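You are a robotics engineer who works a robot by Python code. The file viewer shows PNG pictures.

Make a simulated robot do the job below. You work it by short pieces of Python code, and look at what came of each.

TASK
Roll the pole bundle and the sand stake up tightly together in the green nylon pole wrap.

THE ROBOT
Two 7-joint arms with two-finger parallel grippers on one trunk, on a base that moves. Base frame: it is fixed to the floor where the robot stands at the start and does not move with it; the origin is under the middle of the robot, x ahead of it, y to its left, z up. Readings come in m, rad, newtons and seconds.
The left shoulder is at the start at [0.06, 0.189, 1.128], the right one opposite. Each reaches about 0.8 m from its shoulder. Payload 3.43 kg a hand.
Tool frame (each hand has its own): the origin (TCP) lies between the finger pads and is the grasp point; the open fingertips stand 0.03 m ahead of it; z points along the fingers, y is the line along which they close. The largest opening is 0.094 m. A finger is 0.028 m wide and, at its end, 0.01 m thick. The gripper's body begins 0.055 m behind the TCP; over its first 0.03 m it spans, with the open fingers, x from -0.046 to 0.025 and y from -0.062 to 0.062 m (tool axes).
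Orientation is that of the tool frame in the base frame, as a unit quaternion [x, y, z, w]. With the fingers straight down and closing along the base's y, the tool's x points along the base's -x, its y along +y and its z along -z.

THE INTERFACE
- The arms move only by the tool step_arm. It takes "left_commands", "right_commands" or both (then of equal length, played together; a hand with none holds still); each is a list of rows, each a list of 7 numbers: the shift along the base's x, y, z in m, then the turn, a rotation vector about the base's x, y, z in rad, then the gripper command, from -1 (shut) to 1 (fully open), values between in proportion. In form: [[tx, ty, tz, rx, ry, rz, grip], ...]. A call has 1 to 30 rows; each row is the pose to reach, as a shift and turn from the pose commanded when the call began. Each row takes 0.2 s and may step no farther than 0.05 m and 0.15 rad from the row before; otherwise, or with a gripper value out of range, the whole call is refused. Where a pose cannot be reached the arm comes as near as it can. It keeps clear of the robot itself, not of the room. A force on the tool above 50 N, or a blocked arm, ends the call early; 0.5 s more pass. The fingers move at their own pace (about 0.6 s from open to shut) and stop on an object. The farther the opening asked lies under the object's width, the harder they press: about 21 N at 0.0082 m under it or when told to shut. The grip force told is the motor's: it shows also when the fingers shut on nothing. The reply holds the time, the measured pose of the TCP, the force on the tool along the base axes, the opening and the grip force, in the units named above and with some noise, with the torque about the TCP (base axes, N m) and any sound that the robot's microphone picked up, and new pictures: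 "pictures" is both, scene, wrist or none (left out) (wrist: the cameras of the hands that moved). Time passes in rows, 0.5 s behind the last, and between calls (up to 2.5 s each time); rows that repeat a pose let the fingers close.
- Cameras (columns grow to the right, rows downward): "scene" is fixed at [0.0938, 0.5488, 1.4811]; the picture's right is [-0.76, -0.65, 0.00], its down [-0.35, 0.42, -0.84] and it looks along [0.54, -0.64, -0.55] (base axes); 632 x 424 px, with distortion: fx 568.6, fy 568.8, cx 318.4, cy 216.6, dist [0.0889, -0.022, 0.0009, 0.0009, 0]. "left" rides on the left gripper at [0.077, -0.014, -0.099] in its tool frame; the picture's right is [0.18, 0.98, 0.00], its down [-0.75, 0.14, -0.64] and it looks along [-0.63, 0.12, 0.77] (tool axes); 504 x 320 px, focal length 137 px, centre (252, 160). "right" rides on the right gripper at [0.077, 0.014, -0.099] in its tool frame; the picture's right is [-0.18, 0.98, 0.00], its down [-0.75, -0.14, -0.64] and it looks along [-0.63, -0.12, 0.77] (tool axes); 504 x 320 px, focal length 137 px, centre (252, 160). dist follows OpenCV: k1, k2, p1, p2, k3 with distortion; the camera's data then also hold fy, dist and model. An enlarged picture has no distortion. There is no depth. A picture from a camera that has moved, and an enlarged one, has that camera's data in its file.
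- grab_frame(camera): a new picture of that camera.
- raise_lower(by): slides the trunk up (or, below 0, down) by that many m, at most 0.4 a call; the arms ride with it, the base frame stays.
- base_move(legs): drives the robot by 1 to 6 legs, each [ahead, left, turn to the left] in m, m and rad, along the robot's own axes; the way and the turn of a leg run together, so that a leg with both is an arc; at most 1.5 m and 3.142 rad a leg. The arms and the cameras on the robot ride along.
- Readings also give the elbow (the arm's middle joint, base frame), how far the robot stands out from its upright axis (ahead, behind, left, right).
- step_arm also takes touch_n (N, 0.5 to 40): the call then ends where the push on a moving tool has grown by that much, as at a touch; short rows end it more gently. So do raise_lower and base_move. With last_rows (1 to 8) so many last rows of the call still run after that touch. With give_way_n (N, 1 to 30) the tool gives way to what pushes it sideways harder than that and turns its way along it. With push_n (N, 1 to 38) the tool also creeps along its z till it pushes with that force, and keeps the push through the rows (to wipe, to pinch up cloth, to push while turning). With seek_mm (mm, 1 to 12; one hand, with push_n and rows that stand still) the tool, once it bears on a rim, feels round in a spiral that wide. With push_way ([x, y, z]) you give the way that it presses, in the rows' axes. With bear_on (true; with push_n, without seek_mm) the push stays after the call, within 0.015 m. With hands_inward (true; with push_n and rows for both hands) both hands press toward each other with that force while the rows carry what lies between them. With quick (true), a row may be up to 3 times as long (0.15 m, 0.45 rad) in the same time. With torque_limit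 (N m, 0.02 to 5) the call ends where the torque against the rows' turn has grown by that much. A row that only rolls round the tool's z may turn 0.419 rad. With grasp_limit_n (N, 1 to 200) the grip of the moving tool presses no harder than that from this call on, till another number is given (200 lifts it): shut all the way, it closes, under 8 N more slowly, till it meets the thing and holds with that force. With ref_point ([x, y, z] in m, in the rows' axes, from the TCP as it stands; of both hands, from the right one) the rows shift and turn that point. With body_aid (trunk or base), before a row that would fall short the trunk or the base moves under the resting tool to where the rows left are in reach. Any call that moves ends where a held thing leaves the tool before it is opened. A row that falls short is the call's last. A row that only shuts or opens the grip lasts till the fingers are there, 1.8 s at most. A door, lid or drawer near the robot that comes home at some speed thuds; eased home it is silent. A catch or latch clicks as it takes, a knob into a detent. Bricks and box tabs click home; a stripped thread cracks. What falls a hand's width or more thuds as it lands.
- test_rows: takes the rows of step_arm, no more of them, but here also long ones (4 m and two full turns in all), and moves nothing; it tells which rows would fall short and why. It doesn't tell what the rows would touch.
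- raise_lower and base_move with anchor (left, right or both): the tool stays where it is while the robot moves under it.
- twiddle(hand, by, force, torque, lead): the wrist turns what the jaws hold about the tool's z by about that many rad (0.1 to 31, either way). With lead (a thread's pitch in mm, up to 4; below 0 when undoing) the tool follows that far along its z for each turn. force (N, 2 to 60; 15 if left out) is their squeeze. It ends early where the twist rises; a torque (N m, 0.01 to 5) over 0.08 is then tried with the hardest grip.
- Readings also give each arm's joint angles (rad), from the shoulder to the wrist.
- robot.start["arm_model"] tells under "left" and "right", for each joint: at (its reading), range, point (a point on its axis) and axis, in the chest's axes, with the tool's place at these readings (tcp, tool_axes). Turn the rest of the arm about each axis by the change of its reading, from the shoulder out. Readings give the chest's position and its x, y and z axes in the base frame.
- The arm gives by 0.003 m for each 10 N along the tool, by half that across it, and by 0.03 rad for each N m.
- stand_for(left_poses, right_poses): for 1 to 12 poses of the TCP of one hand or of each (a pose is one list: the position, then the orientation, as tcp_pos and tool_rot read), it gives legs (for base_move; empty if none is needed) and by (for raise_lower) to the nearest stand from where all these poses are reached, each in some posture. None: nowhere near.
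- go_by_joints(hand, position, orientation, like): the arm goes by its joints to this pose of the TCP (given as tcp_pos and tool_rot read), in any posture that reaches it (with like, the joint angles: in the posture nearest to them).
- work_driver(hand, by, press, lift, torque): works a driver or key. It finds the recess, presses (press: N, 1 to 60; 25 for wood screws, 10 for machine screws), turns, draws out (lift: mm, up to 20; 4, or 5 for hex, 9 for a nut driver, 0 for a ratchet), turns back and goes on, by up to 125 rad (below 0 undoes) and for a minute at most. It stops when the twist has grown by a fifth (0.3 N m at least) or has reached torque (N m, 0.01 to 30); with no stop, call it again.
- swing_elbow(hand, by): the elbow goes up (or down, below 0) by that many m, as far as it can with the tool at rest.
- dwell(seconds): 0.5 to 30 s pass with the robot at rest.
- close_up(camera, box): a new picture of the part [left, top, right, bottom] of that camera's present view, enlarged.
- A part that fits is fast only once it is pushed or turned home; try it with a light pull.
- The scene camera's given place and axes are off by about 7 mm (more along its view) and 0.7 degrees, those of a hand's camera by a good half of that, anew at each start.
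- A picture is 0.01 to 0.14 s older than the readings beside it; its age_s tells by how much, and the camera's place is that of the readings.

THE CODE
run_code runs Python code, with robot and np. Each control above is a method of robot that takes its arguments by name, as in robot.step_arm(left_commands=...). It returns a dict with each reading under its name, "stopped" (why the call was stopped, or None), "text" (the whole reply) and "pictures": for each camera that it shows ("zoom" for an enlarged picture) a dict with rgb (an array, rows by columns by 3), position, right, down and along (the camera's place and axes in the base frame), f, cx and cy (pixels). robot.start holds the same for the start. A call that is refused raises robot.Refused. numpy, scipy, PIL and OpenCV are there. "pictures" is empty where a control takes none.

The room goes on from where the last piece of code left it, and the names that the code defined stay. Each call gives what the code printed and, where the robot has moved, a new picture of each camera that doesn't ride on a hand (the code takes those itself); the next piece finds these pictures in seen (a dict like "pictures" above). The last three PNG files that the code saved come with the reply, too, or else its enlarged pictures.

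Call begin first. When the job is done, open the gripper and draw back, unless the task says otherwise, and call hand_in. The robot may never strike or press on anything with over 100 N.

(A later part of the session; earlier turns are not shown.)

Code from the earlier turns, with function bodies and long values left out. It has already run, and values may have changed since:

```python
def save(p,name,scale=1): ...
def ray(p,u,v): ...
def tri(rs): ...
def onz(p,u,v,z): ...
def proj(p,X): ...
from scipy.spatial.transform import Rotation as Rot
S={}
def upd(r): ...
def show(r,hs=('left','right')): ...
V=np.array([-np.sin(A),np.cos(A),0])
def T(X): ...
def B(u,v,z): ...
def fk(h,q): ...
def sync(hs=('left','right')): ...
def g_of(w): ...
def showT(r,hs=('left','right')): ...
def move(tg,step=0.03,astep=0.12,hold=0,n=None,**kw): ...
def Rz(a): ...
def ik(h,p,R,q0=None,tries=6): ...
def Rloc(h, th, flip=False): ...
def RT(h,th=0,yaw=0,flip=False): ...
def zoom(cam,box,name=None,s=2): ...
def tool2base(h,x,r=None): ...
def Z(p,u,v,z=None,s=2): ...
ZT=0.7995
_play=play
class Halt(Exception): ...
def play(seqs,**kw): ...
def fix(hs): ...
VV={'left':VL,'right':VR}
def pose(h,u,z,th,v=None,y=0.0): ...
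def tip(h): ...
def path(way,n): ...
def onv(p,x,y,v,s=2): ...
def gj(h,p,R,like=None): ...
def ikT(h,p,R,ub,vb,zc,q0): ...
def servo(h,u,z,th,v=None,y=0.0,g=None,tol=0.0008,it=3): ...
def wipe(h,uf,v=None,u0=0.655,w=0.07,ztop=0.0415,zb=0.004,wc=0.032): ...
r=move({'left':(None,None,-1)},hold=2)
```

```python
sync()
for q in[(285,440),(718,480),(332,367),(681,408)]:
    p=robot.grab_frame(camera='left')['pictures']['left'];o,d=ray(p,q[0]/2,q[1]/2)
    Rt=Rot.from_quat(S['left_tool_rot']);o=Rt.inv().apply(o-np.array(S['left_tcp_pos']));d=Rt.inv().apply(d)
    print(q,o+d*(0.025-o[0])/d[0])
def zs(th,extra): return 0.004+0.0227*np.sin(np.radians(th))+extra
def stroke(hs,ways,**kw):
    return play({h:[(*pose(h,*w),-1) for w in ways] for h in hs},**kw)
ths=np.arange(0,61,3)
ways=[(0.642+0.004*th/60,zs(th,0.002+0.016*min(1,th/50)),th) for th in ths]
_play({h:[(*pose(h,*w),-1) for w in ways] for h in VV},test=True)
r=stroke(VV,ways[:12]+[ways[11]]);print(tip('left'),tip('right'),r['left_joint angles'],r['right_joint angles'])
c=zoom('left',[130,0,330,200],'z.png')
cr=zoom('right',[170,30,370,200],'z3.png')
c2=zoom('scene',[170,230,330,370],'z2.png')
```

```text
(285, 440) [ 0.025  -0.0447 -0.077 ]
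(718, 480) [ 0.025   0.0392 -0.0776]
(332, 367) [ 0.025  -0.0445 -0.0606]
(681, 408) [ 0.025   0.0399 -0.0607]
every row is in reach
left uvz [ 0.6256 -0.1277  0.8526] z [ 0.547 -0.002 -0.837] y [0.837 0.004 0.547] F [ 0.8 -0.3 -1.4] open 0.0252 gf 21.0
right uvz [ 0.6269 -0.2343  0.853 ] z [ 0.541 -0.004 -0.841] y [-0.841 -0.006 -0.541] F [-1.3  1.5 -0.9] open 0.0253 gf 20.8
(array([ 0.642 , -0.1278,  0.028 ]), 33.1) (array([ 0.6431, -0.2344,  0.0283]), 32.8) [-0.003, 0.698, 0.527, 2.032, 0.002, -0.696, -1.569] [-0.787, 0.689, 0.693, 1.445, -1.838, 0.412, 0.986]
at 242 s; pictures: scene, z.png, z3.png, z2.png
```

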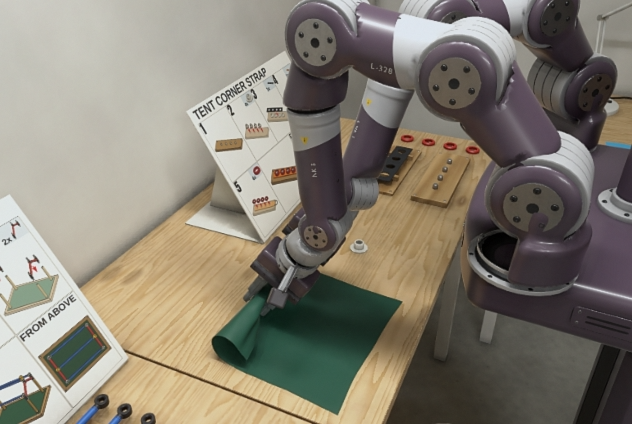

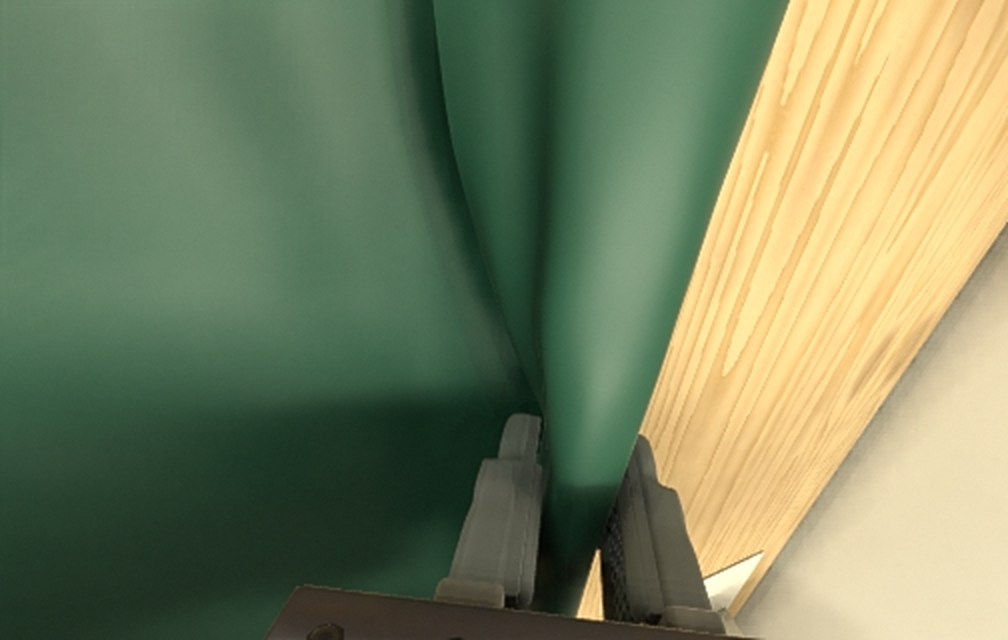

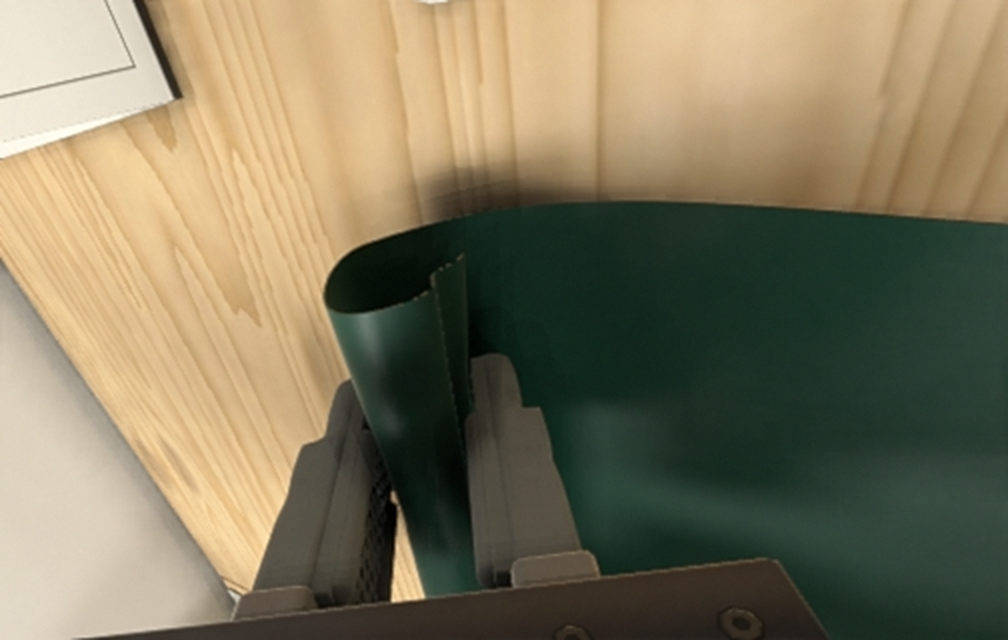

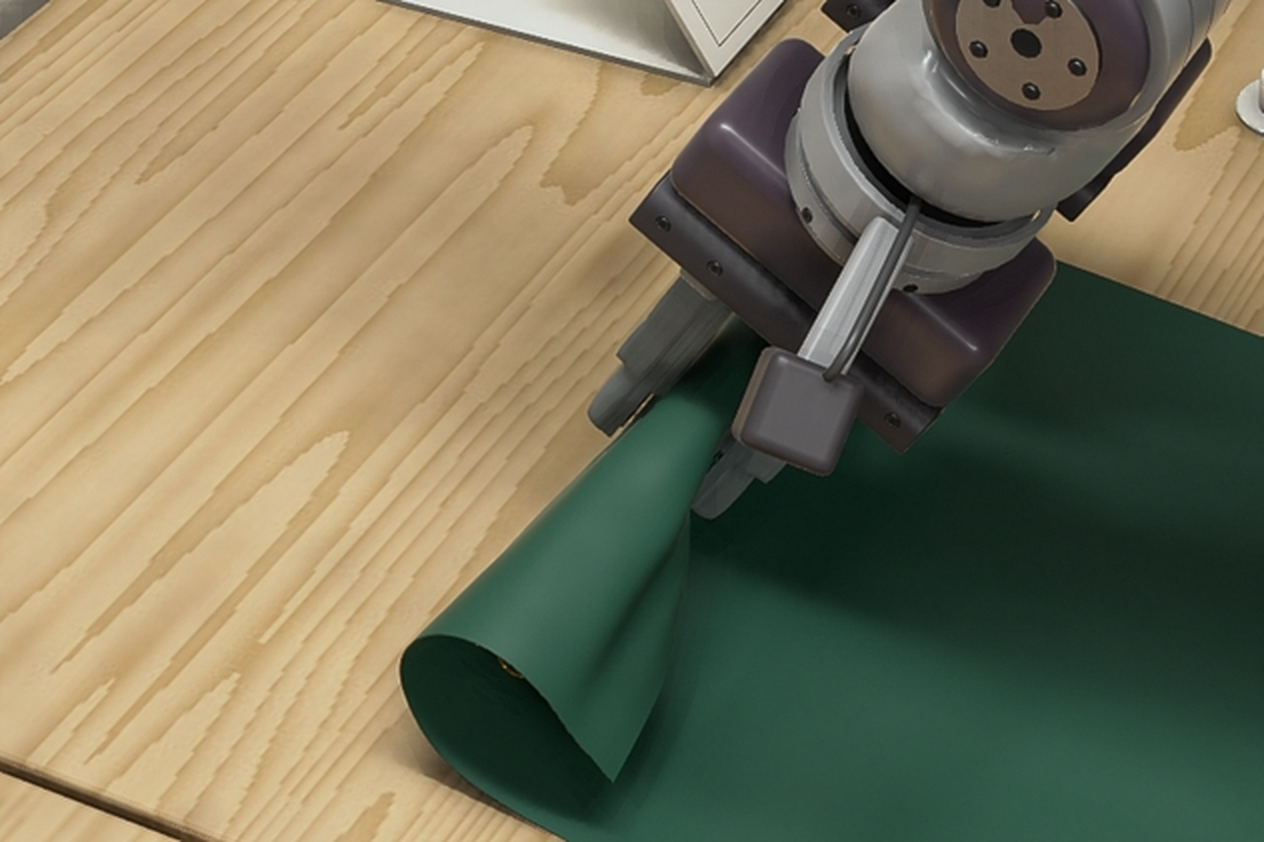

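```python
r=stroke(VV,ways[12:]+[ways[-1]]);print(tip('left'),tip('right'),r['left_joint angles'],r['right_joint angles'])
c=zoom('left',[130,0,330,200],'z.png')
cr=zoom('right',[170,30,370,200],'z3.png')
c2=zoom('scene',[190,280,310,390],'z2.png')
```

```text
left uvz [ 0.6193 -0.1248  0.8549] z [ 0.869 -0.    -0.495] y [ 0.495 -0.001  0.869] F [ 0.6 -1.2  0. ] open 0.02 gf 19.8
right uvz [ 0.6199 -0.2364  0.857 ] z [ 0.864 -0.009 -0.504] y [-0.504 -0.008 -0.864] F [ 0.   1.2 -2. ] open 0.0271 gf 20.3
(array([ 0.6453, -0.1248,  0.0405]), 60.3) (array([ 0.6458, -0.2366,  0.0424]), 59.7) [0.002, 0.833, 0.796, 1.939, -0.003, -1.478, -1.574] [-0.946, 0.703, 0.995, 1.285, -2.1, 0.96, 1.405]
at 245 s; pictures: scene, z.png, z3.png, z2.png
```

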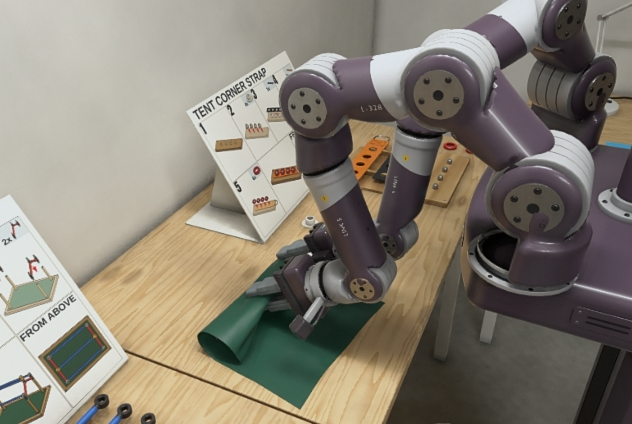

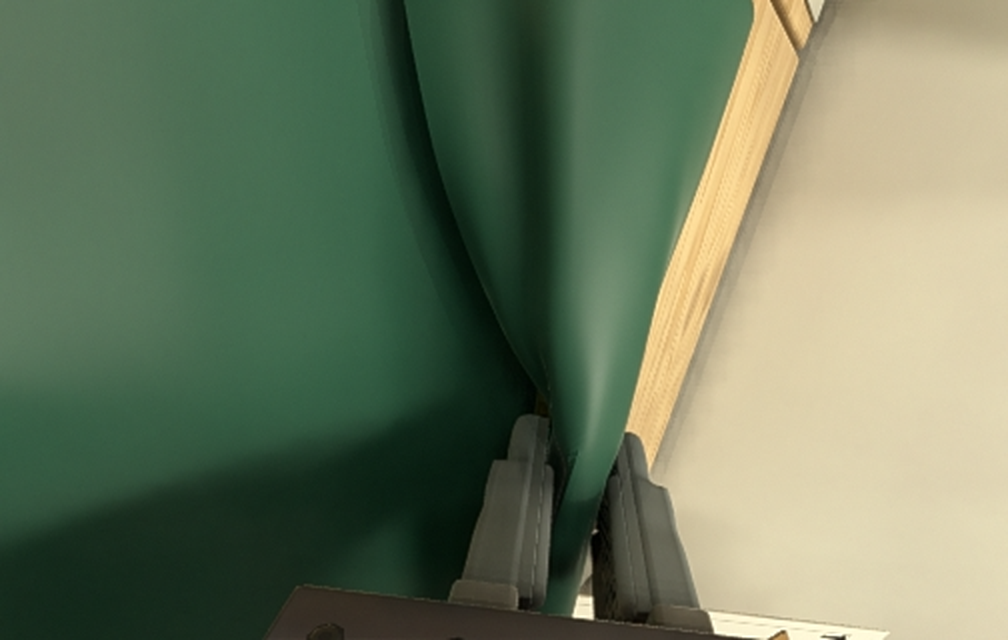

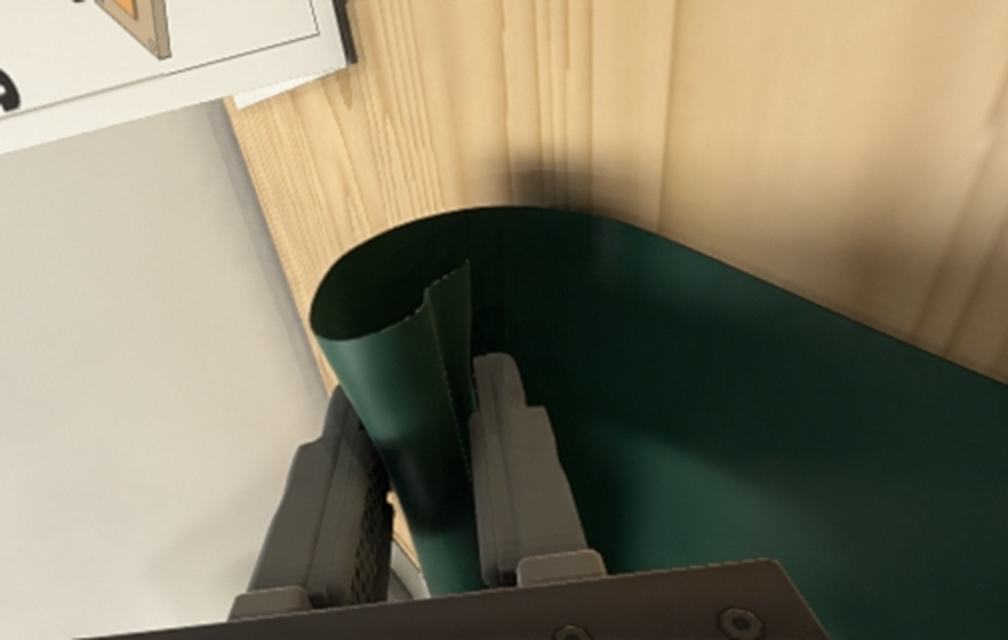

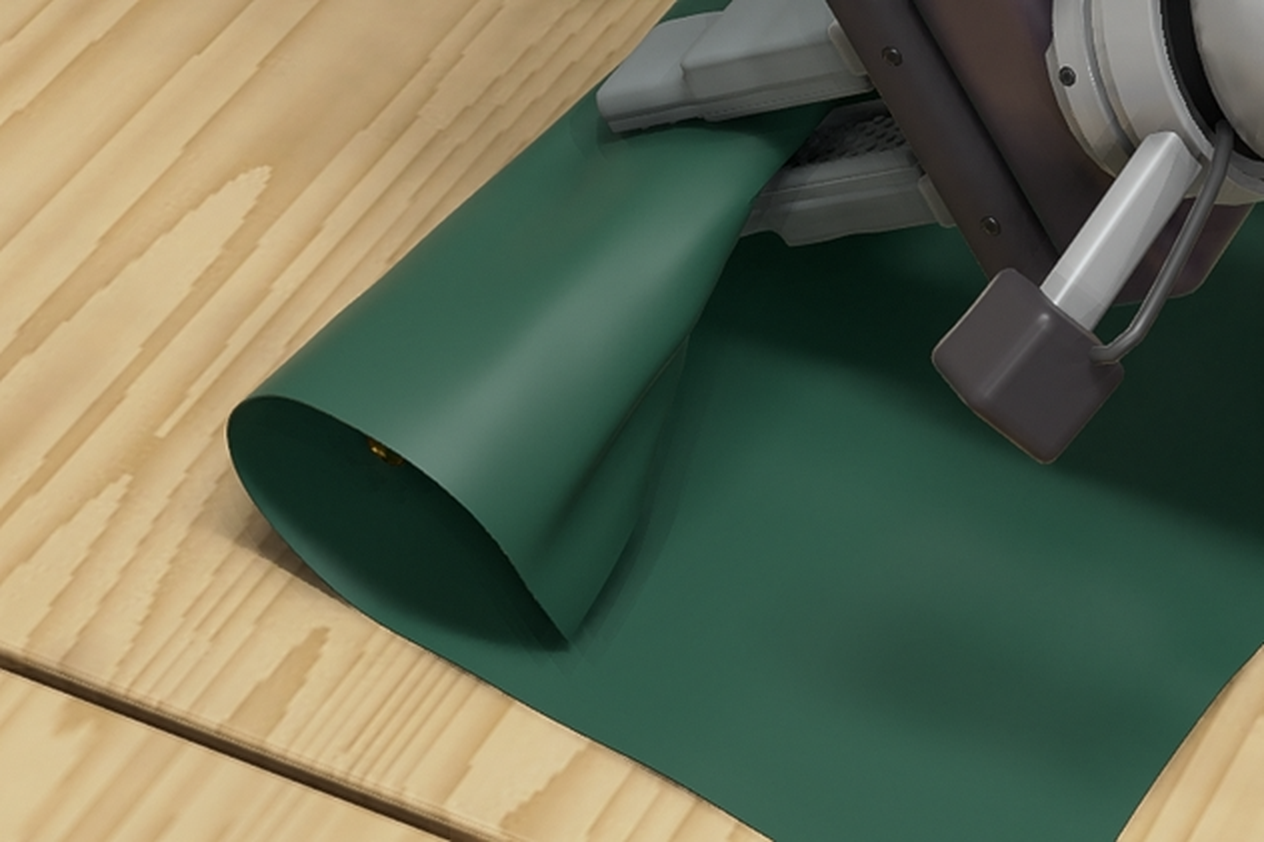

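```python
def sv(p,x,y,v):
    # scene camera, with its measured offset
    o,d=ray(p,x/2,y/2);o=o+B(0.0044,-0.0107,0);X=o+d*(v-o@V)/(d@V);t=T(X);return np.array([t[0],t[2]-ZT]).round(4)
def sz(p,x,y,z=0.001):
    return (T(Z(p,x,y,z=ZT+z))+[0.0044,-0.0107,-ZT]).round(4)
print('tube',sv(c2,385,452,-0.04),'corner',sv(c2,567,643,-0.02),sz(c2,567,643,.003),'edge',sz(c2,380,625),sz(c2,600,750),sz(c2,770,840))
print('loop',[sv(c2,*q,-0.02) for q in[(228,430),(280,397),(380,435),(480,520),(290,545)]])
s=seen['scene'];print('tail corners',sz(s,302*2,408*2))
cl=robot.grab_frame(camera='left')['pictures']['left'];save(cl,'left.png',2)
c=zoom('left',[220,100,300,190],'z.png')
c3=zoom('scene',[190,230,400,420],'z3.png')
print(robot.grab_frame(camera='left').keys())
```

```text
tube [0.665  0.0156] corner [0.6098 0.0036] [ 0.6101 -0.0205  0.003 ] edge [ 0.6484 -0.0102  0.001 ] [ 0.5908 -0.0008  0.001 ] [0.5495 0.0046 0.001 ]
loop [array([0.6883, 0.0304]), array([0.6736, 0.0457]), array([0.6498, 0.0451]), array([0.6277, 0.0307]), array([0.6768, 0.0022])]
tail corners [0.4891 0.0124 0.001 ]
dict_keys(['stopped', 'text', 'taken', 'pictures'])
at 245 s; pictures: left.png, z.png, z3.png
```

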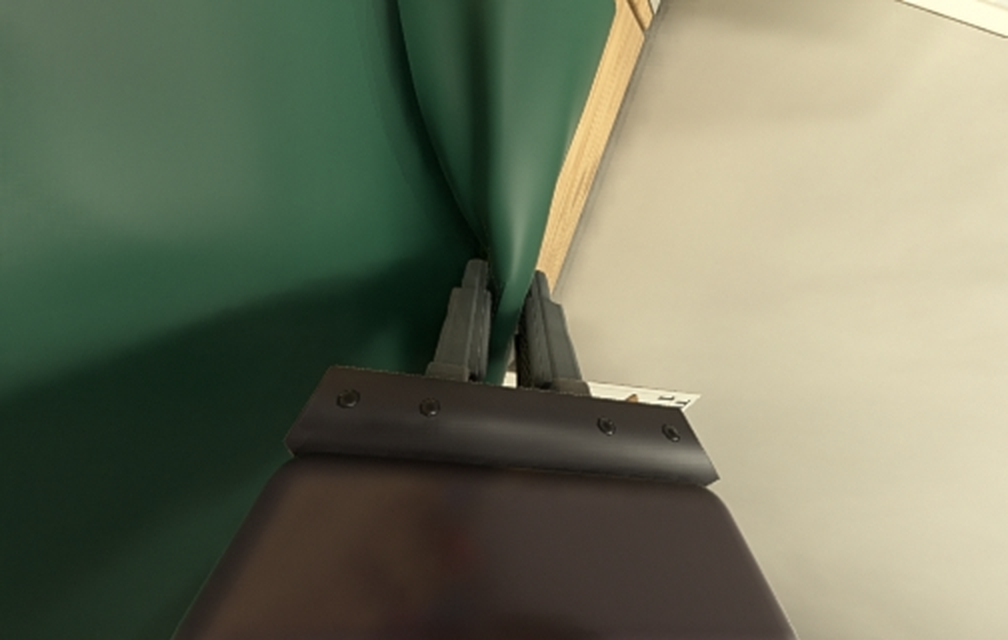

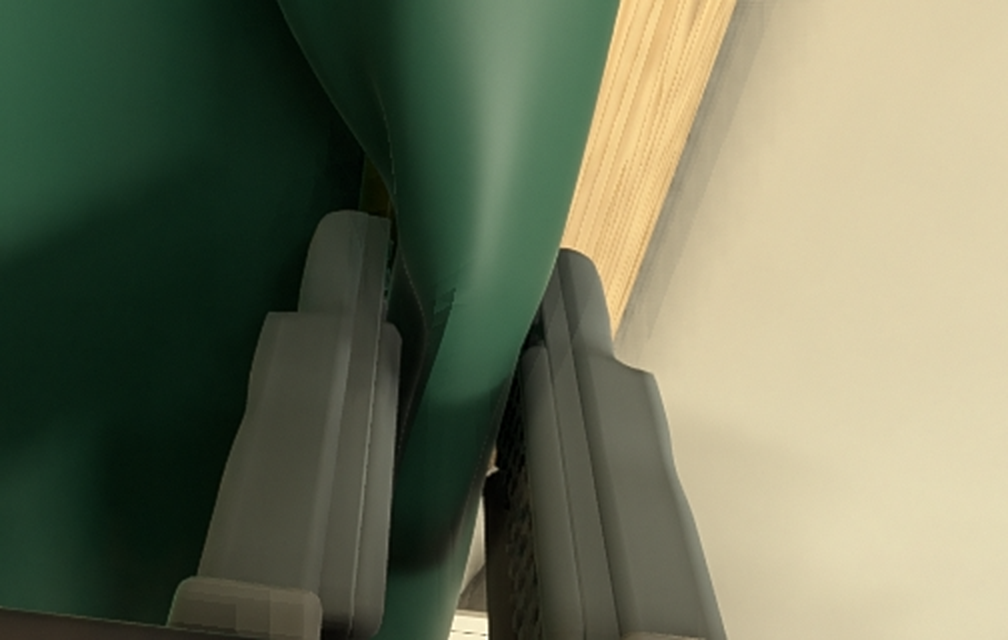

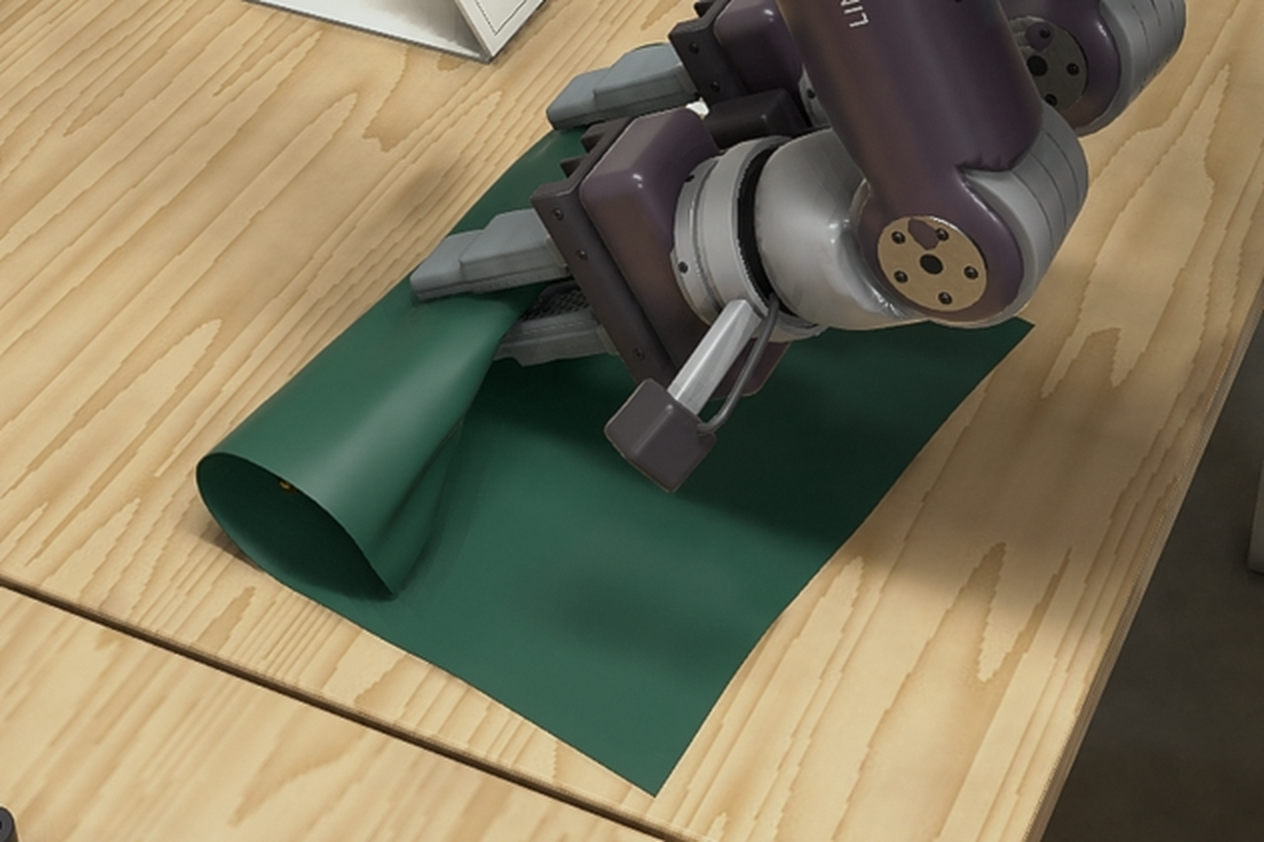

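```python
ways=[(0.646+0.022*(60-th)/60,0.0415+0.002*(60-th)/60,th) for th in np.arange(57,-1,-3)]
r=stroke(VV,ways[:10]+[ways[9]]);print(tip('left'),tip('right'))
c2=zoom('scene',[170,230,330,380],'z.png')
r=stroke(VV,ways[10:]+[ways[-1]]);print(tip('left'),tip('right'),r['left_joint angles'],r['right_joint angles'])
cr=zoom('right',[170,30,370,200],'z3.png')
c2=zoom('scene',[170,230,330,380],'z2.png')
```

```text
left uvz [ 0.641  -0.1268  0.8667] z [ 0.499 -0.002 -0.867] y [0.867 0.    0.499] F [ 0.2 -0.4  1.1] open 0.02 gf 19.7
right uvz [ 0.6403 -0.2338  0.8668] z [ 0.501 -0.004 -0.865] y [-0.865 -0.002 -0.501] F [-0.2 -0.1 -2.3] open 0.0265 gf 19.5
(array([ 0.656 , -0.1269,  0.0412]), 29.9) (array([ 0.6553, -0.234 ,  0.0413]), 30.1)
left uvz [ 0.6669 -0.1267  0.8726] z [ 0.004 -0.002 -1.   ] y [ 1.    -0.007  0.004] F [ 0.6 -1.3  0.6] open 0.02 gf 20.2
right uvz [ 0.6661 -0.2361  0.8721] z [ 0.003 -0.008 -1.   ] y [-1.    -0.005 -0.003] F [-0.2 -0.  -1.7] open 0.0262 gf 18.8
(array([ 0.667 , -0.1268,  0.0431]), 0.2) (array([ 0.6662, -0.2363,  0.0426]), 0.2) [-0.003, 0.841, 0.209, 1.658, 0.0, 0.428, -1.574] [-0.574, 1.171, -0.138, 1.433, -0.016, 0.672, -0.988]
at 251 s; pictures: scene, z.png, z3.png, z2.png
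```

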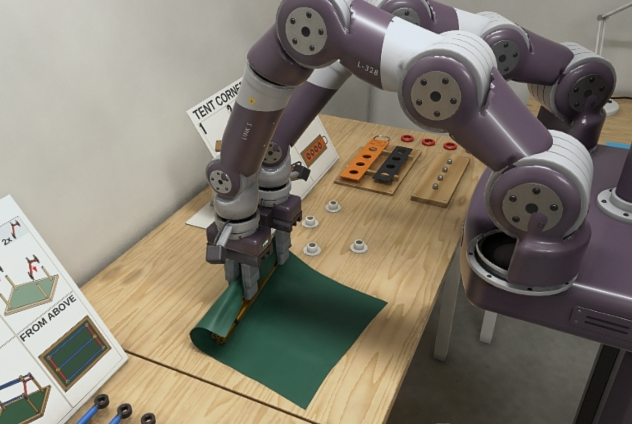

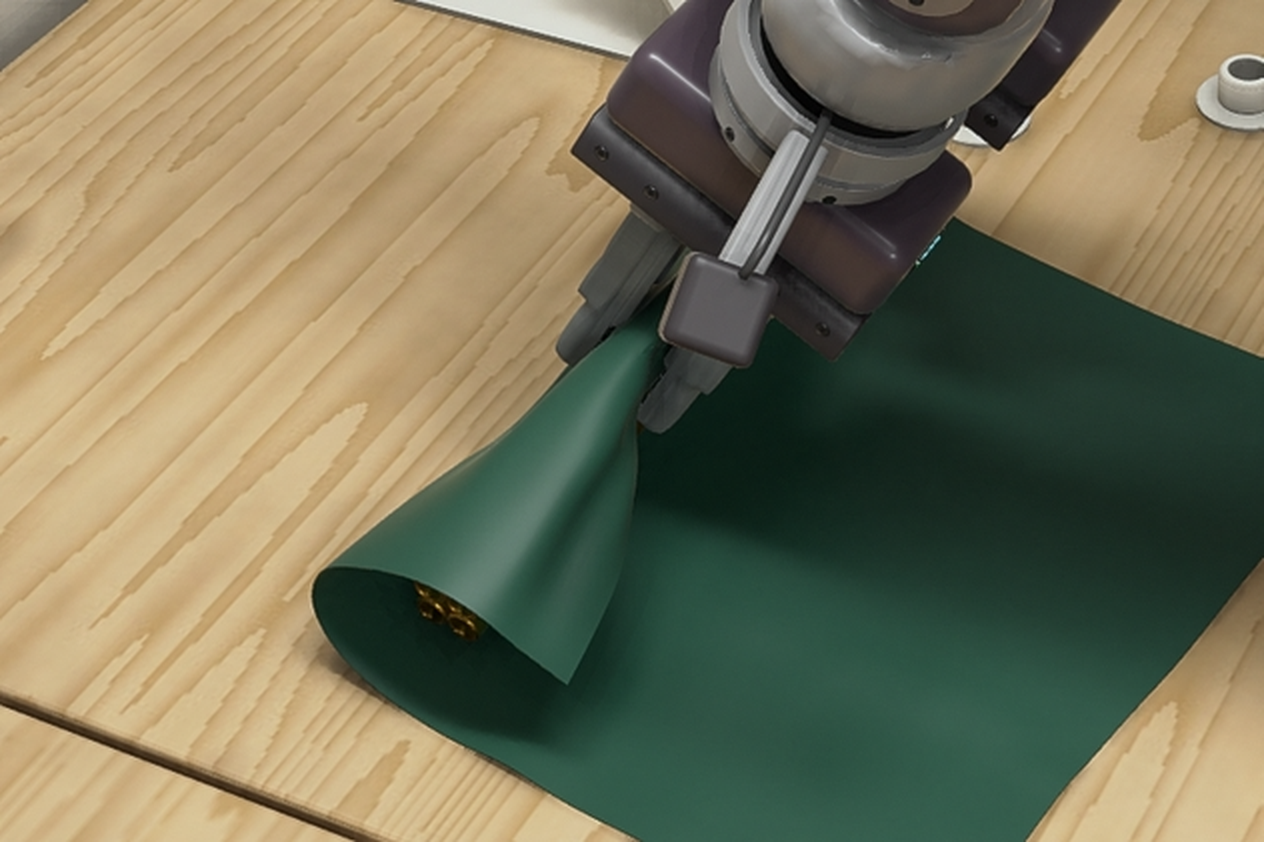

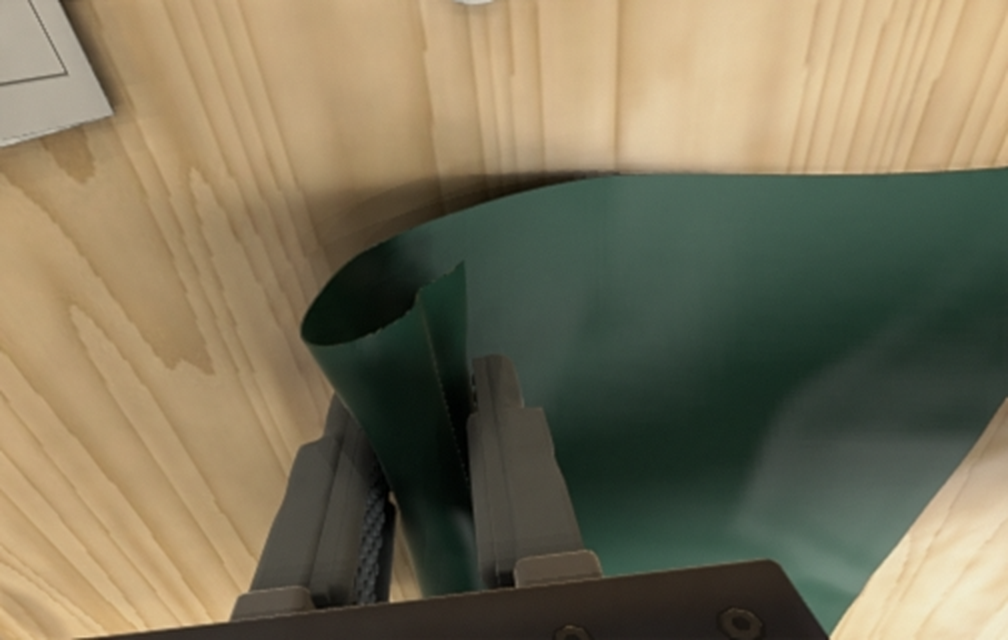

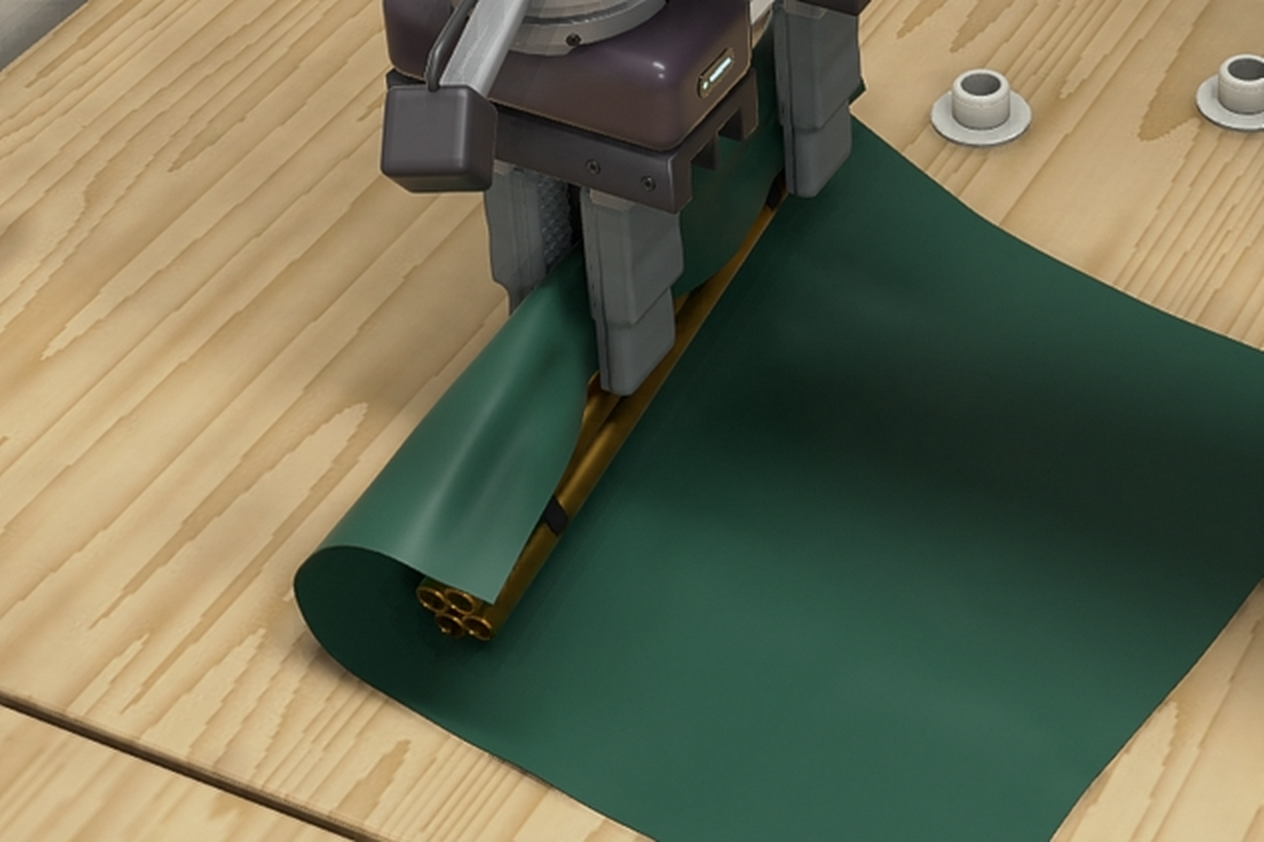

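```python
for v in(-0.04,-0.048,-0.056):print(v,[sv(c2,*q,v) for q in[(430,598),(460,602),(450,624),(478,626)]])
c=zoom('left',[190,0,330,190],'z.png',2)
c3=zoom('scene',[205,265,285,350],'z2.png')
print(c['rgb'].shape,c3['rgb'].shape)
```

```text
-0.04 [array([0.6717, 0.0184]), array([0.6613, 0.0212]), array([0.6659, 0.0105]), array([0.6561, 0.0139])]
-0.048 [array([0.6782, 0.0084]), array([0.6676, 0.0112]), array([0.6722, 0.0005]), array([0.6623, 0.0039])]
-0.056 [array([ 0.6846, -0.0015]), array([0.6739, 0.0013]), array([ 0.6786, -0.0096]), array([ 0.6685, -0.0061])]
(320, 504, 3) (421, 632, 3)
at 254 s; pictures: z.png, z2.png
```

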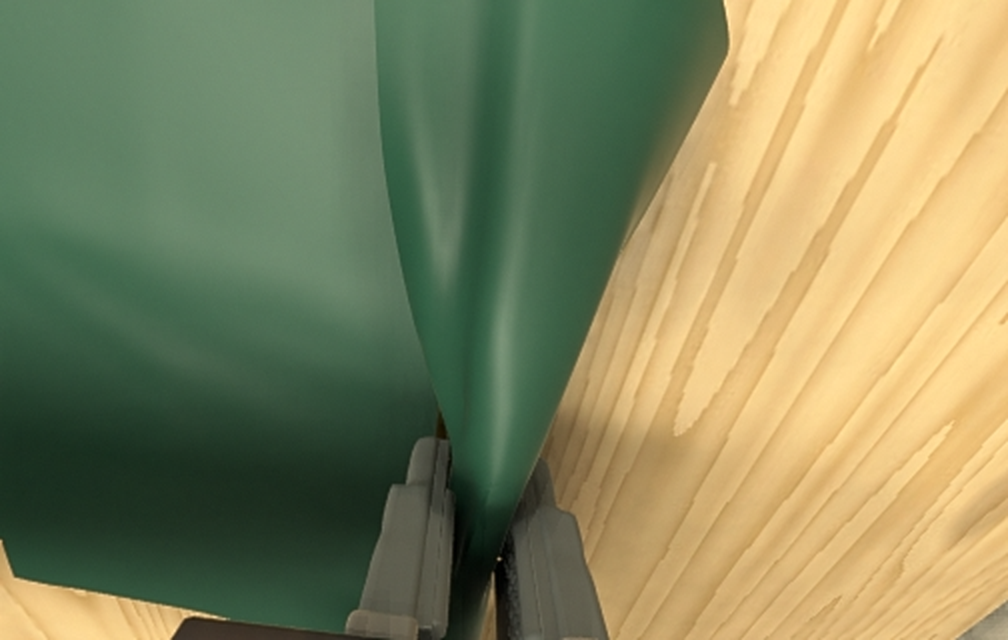

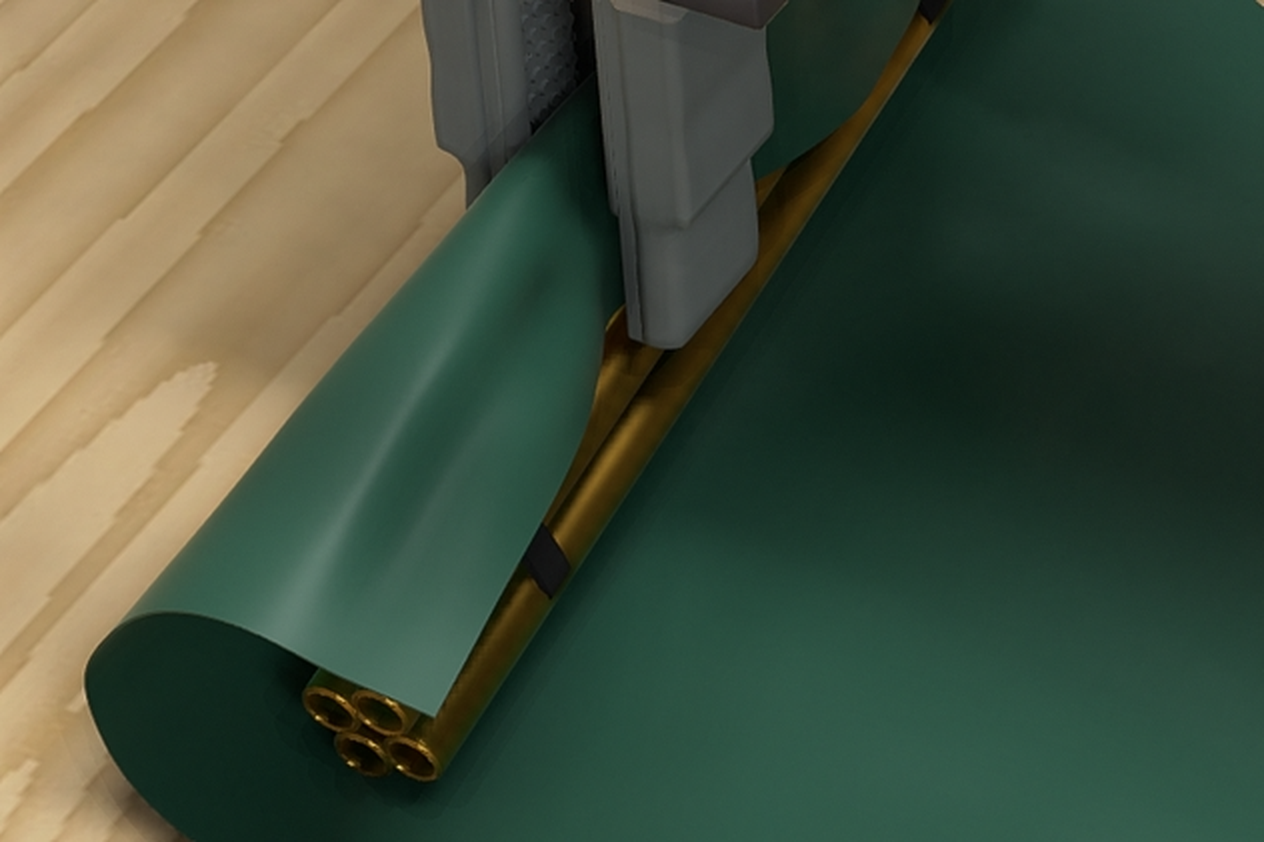

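```python
sync()
play({'left':[(*pose('left',0.6655,0.043,0),g_of(x)) for x in(.021,.024,.027,.030,.033,.033)]})
c3=zoom('scene',[195,255,315,365],'z.png')
ways=path([(0.666,0.043),(0.672,0.022)],[10])
r=play({'left':[(*pose('left',u-.0005,z,0),g_of(.033)) for u,z in ways],'right':[(*pose('right',u,z,0),-1) for u,z in ways]},touch_n=4)
print(tip('left'),tip('right'))
c2=zoom('scene',[195,255,315,365],'z2.png')
```

```text
left uvz [ 0.6663 -0.1282  0.8723] z [-0.005  0.004 -1.   ] y [ 1.     0.003 -0.005] F [-0.7 -0.1 -0.7] open 0.0331 gf 0.0
left uvz [ 0.6728 -0.1279  0.8511] z [-0.005  0.004 -1.   ] y [ 1.     0.003 -0.005] F [-0.3  0.6 -0.6] open 0.0331 gf 0.0
right uvz [ 0.6728 -0.2366  0.8526] z [-0.005  0.006 -1.   ] y [-1.     0.002  0.005] F [ 0.4 -0.1 -0.4] open 0.0256 gf 17.2
(array([ 0.6726, -0.1278,  0.0216]), -0.3) (array([ 0.6727, -0.2364,  0.0231]), -0.3)
at 261 s; pictures: scene, z.png, z2.png
```

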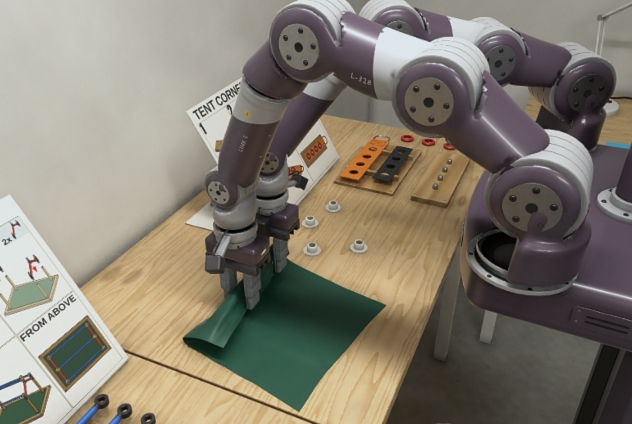

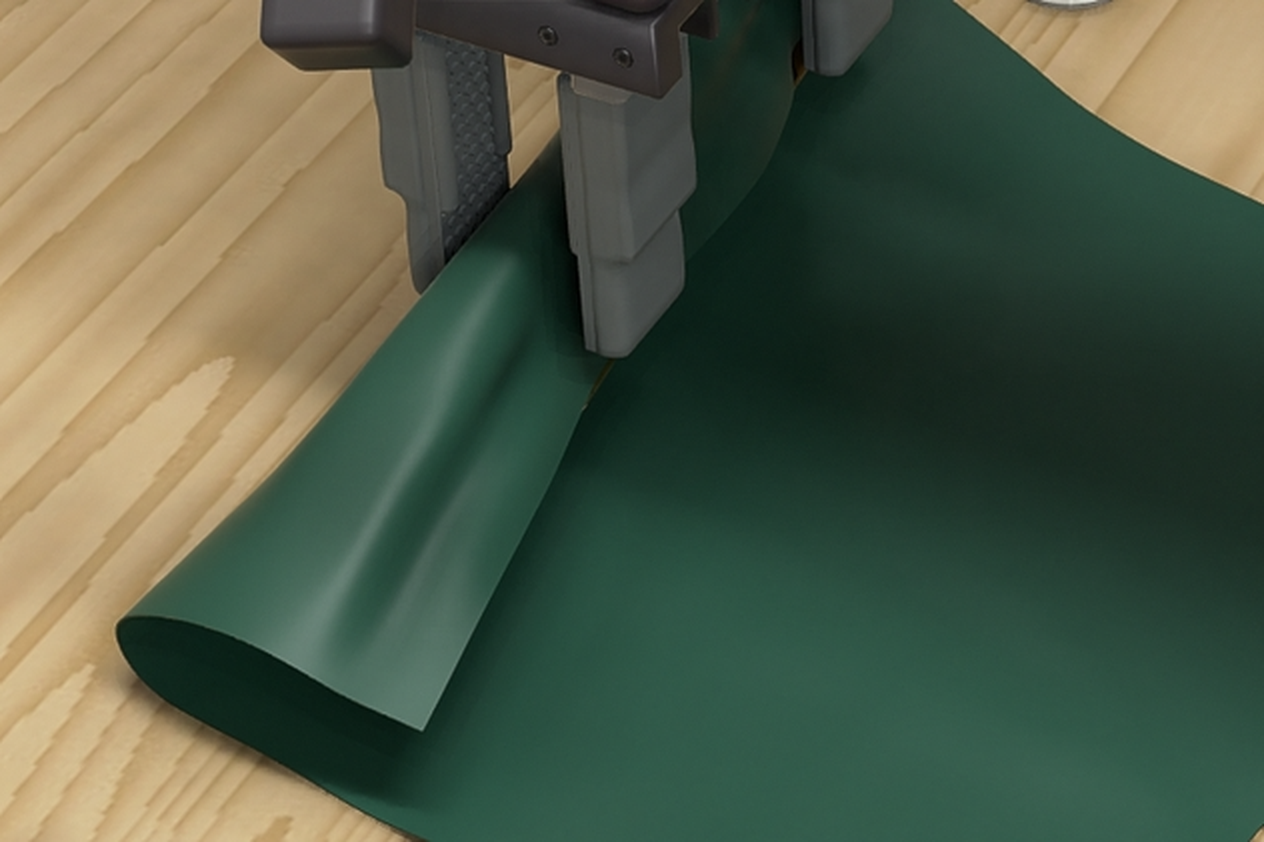

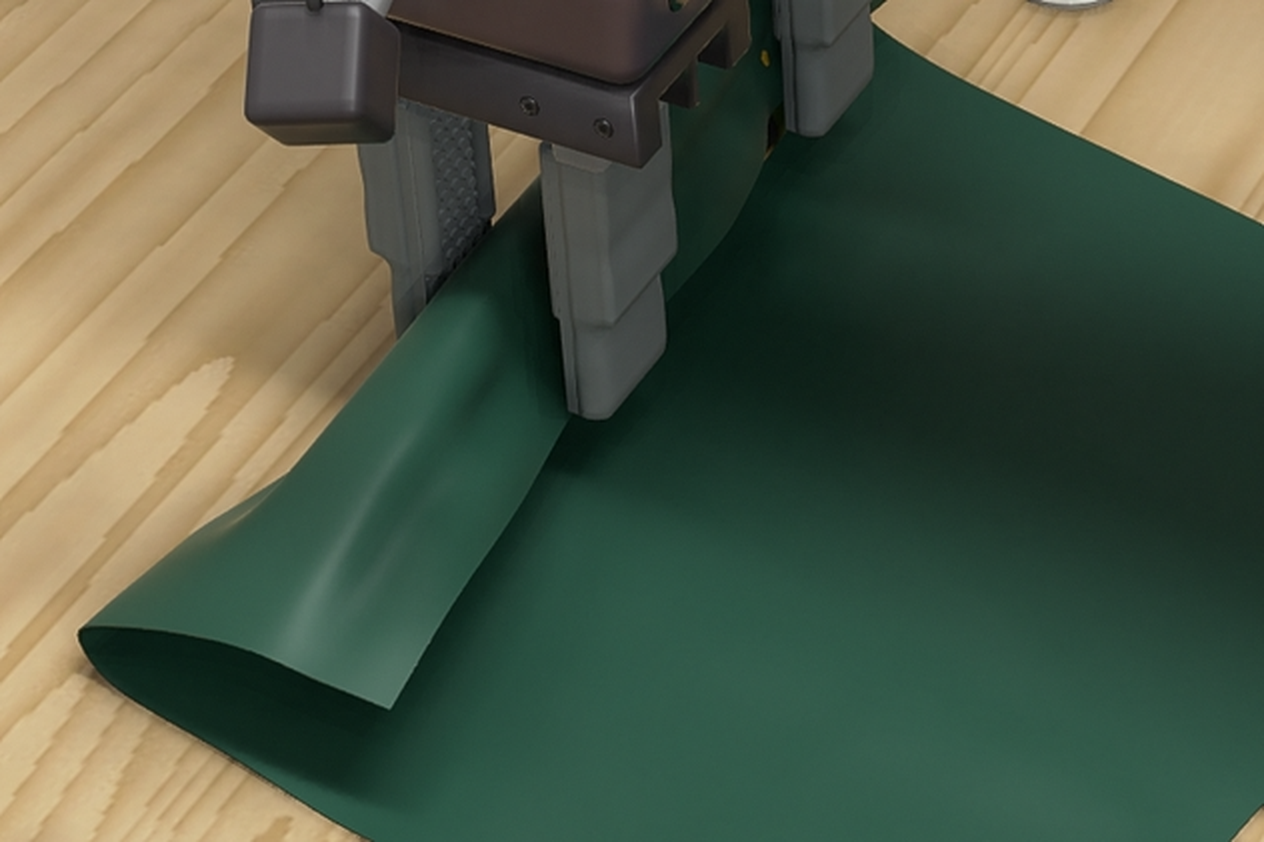

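```python
ways=path([(0.672,0.022),(0.678,0.0045)],[9])
r=play({'left':[(*pose('left',u-.0005,z,0),g_of(.033)) for u,z in ways],'right':[(*pose('right',u,z,0),-1) for u,z in ways]},touch_n=4)
print(tip('left'),tip('right'))
c=zoom('left',[150,0,350,190],'z.png',2)
cr=zoom('right',[170,30,370,200],'z3.png')
c2=zoom('scene',[160,220,400,420],'z2.png')
```

```text
STOPPED stopped in row 9 (right hand): the force on the tool changed by as much as was asked; the commanded pose now lies on the row's line, as far along as the tool got
left uvz [ 0.6762 -0.1277  0.8339] z [-0.005  0.004 -1.   ] y [ 1.     0.003 -0.005] F [0.9 0.1 0.1] open 0.0331 gf 0.0
right uvz [ 0.6783 -0.2338  0.8396] z [-0.003 -0.002 -1.   ] y [-1.    -0.     0.003] F [-0.4  0.5  1.1] open 0.0252 gf 20.6
(array([ 0.676 , -0.1276,  0.0044]), -0.3) (array([ 0.6782, -0.2338,  0.0101]), -0.2)
at 263 s; pictures: scene, z.png, z3.png, z2.png
```

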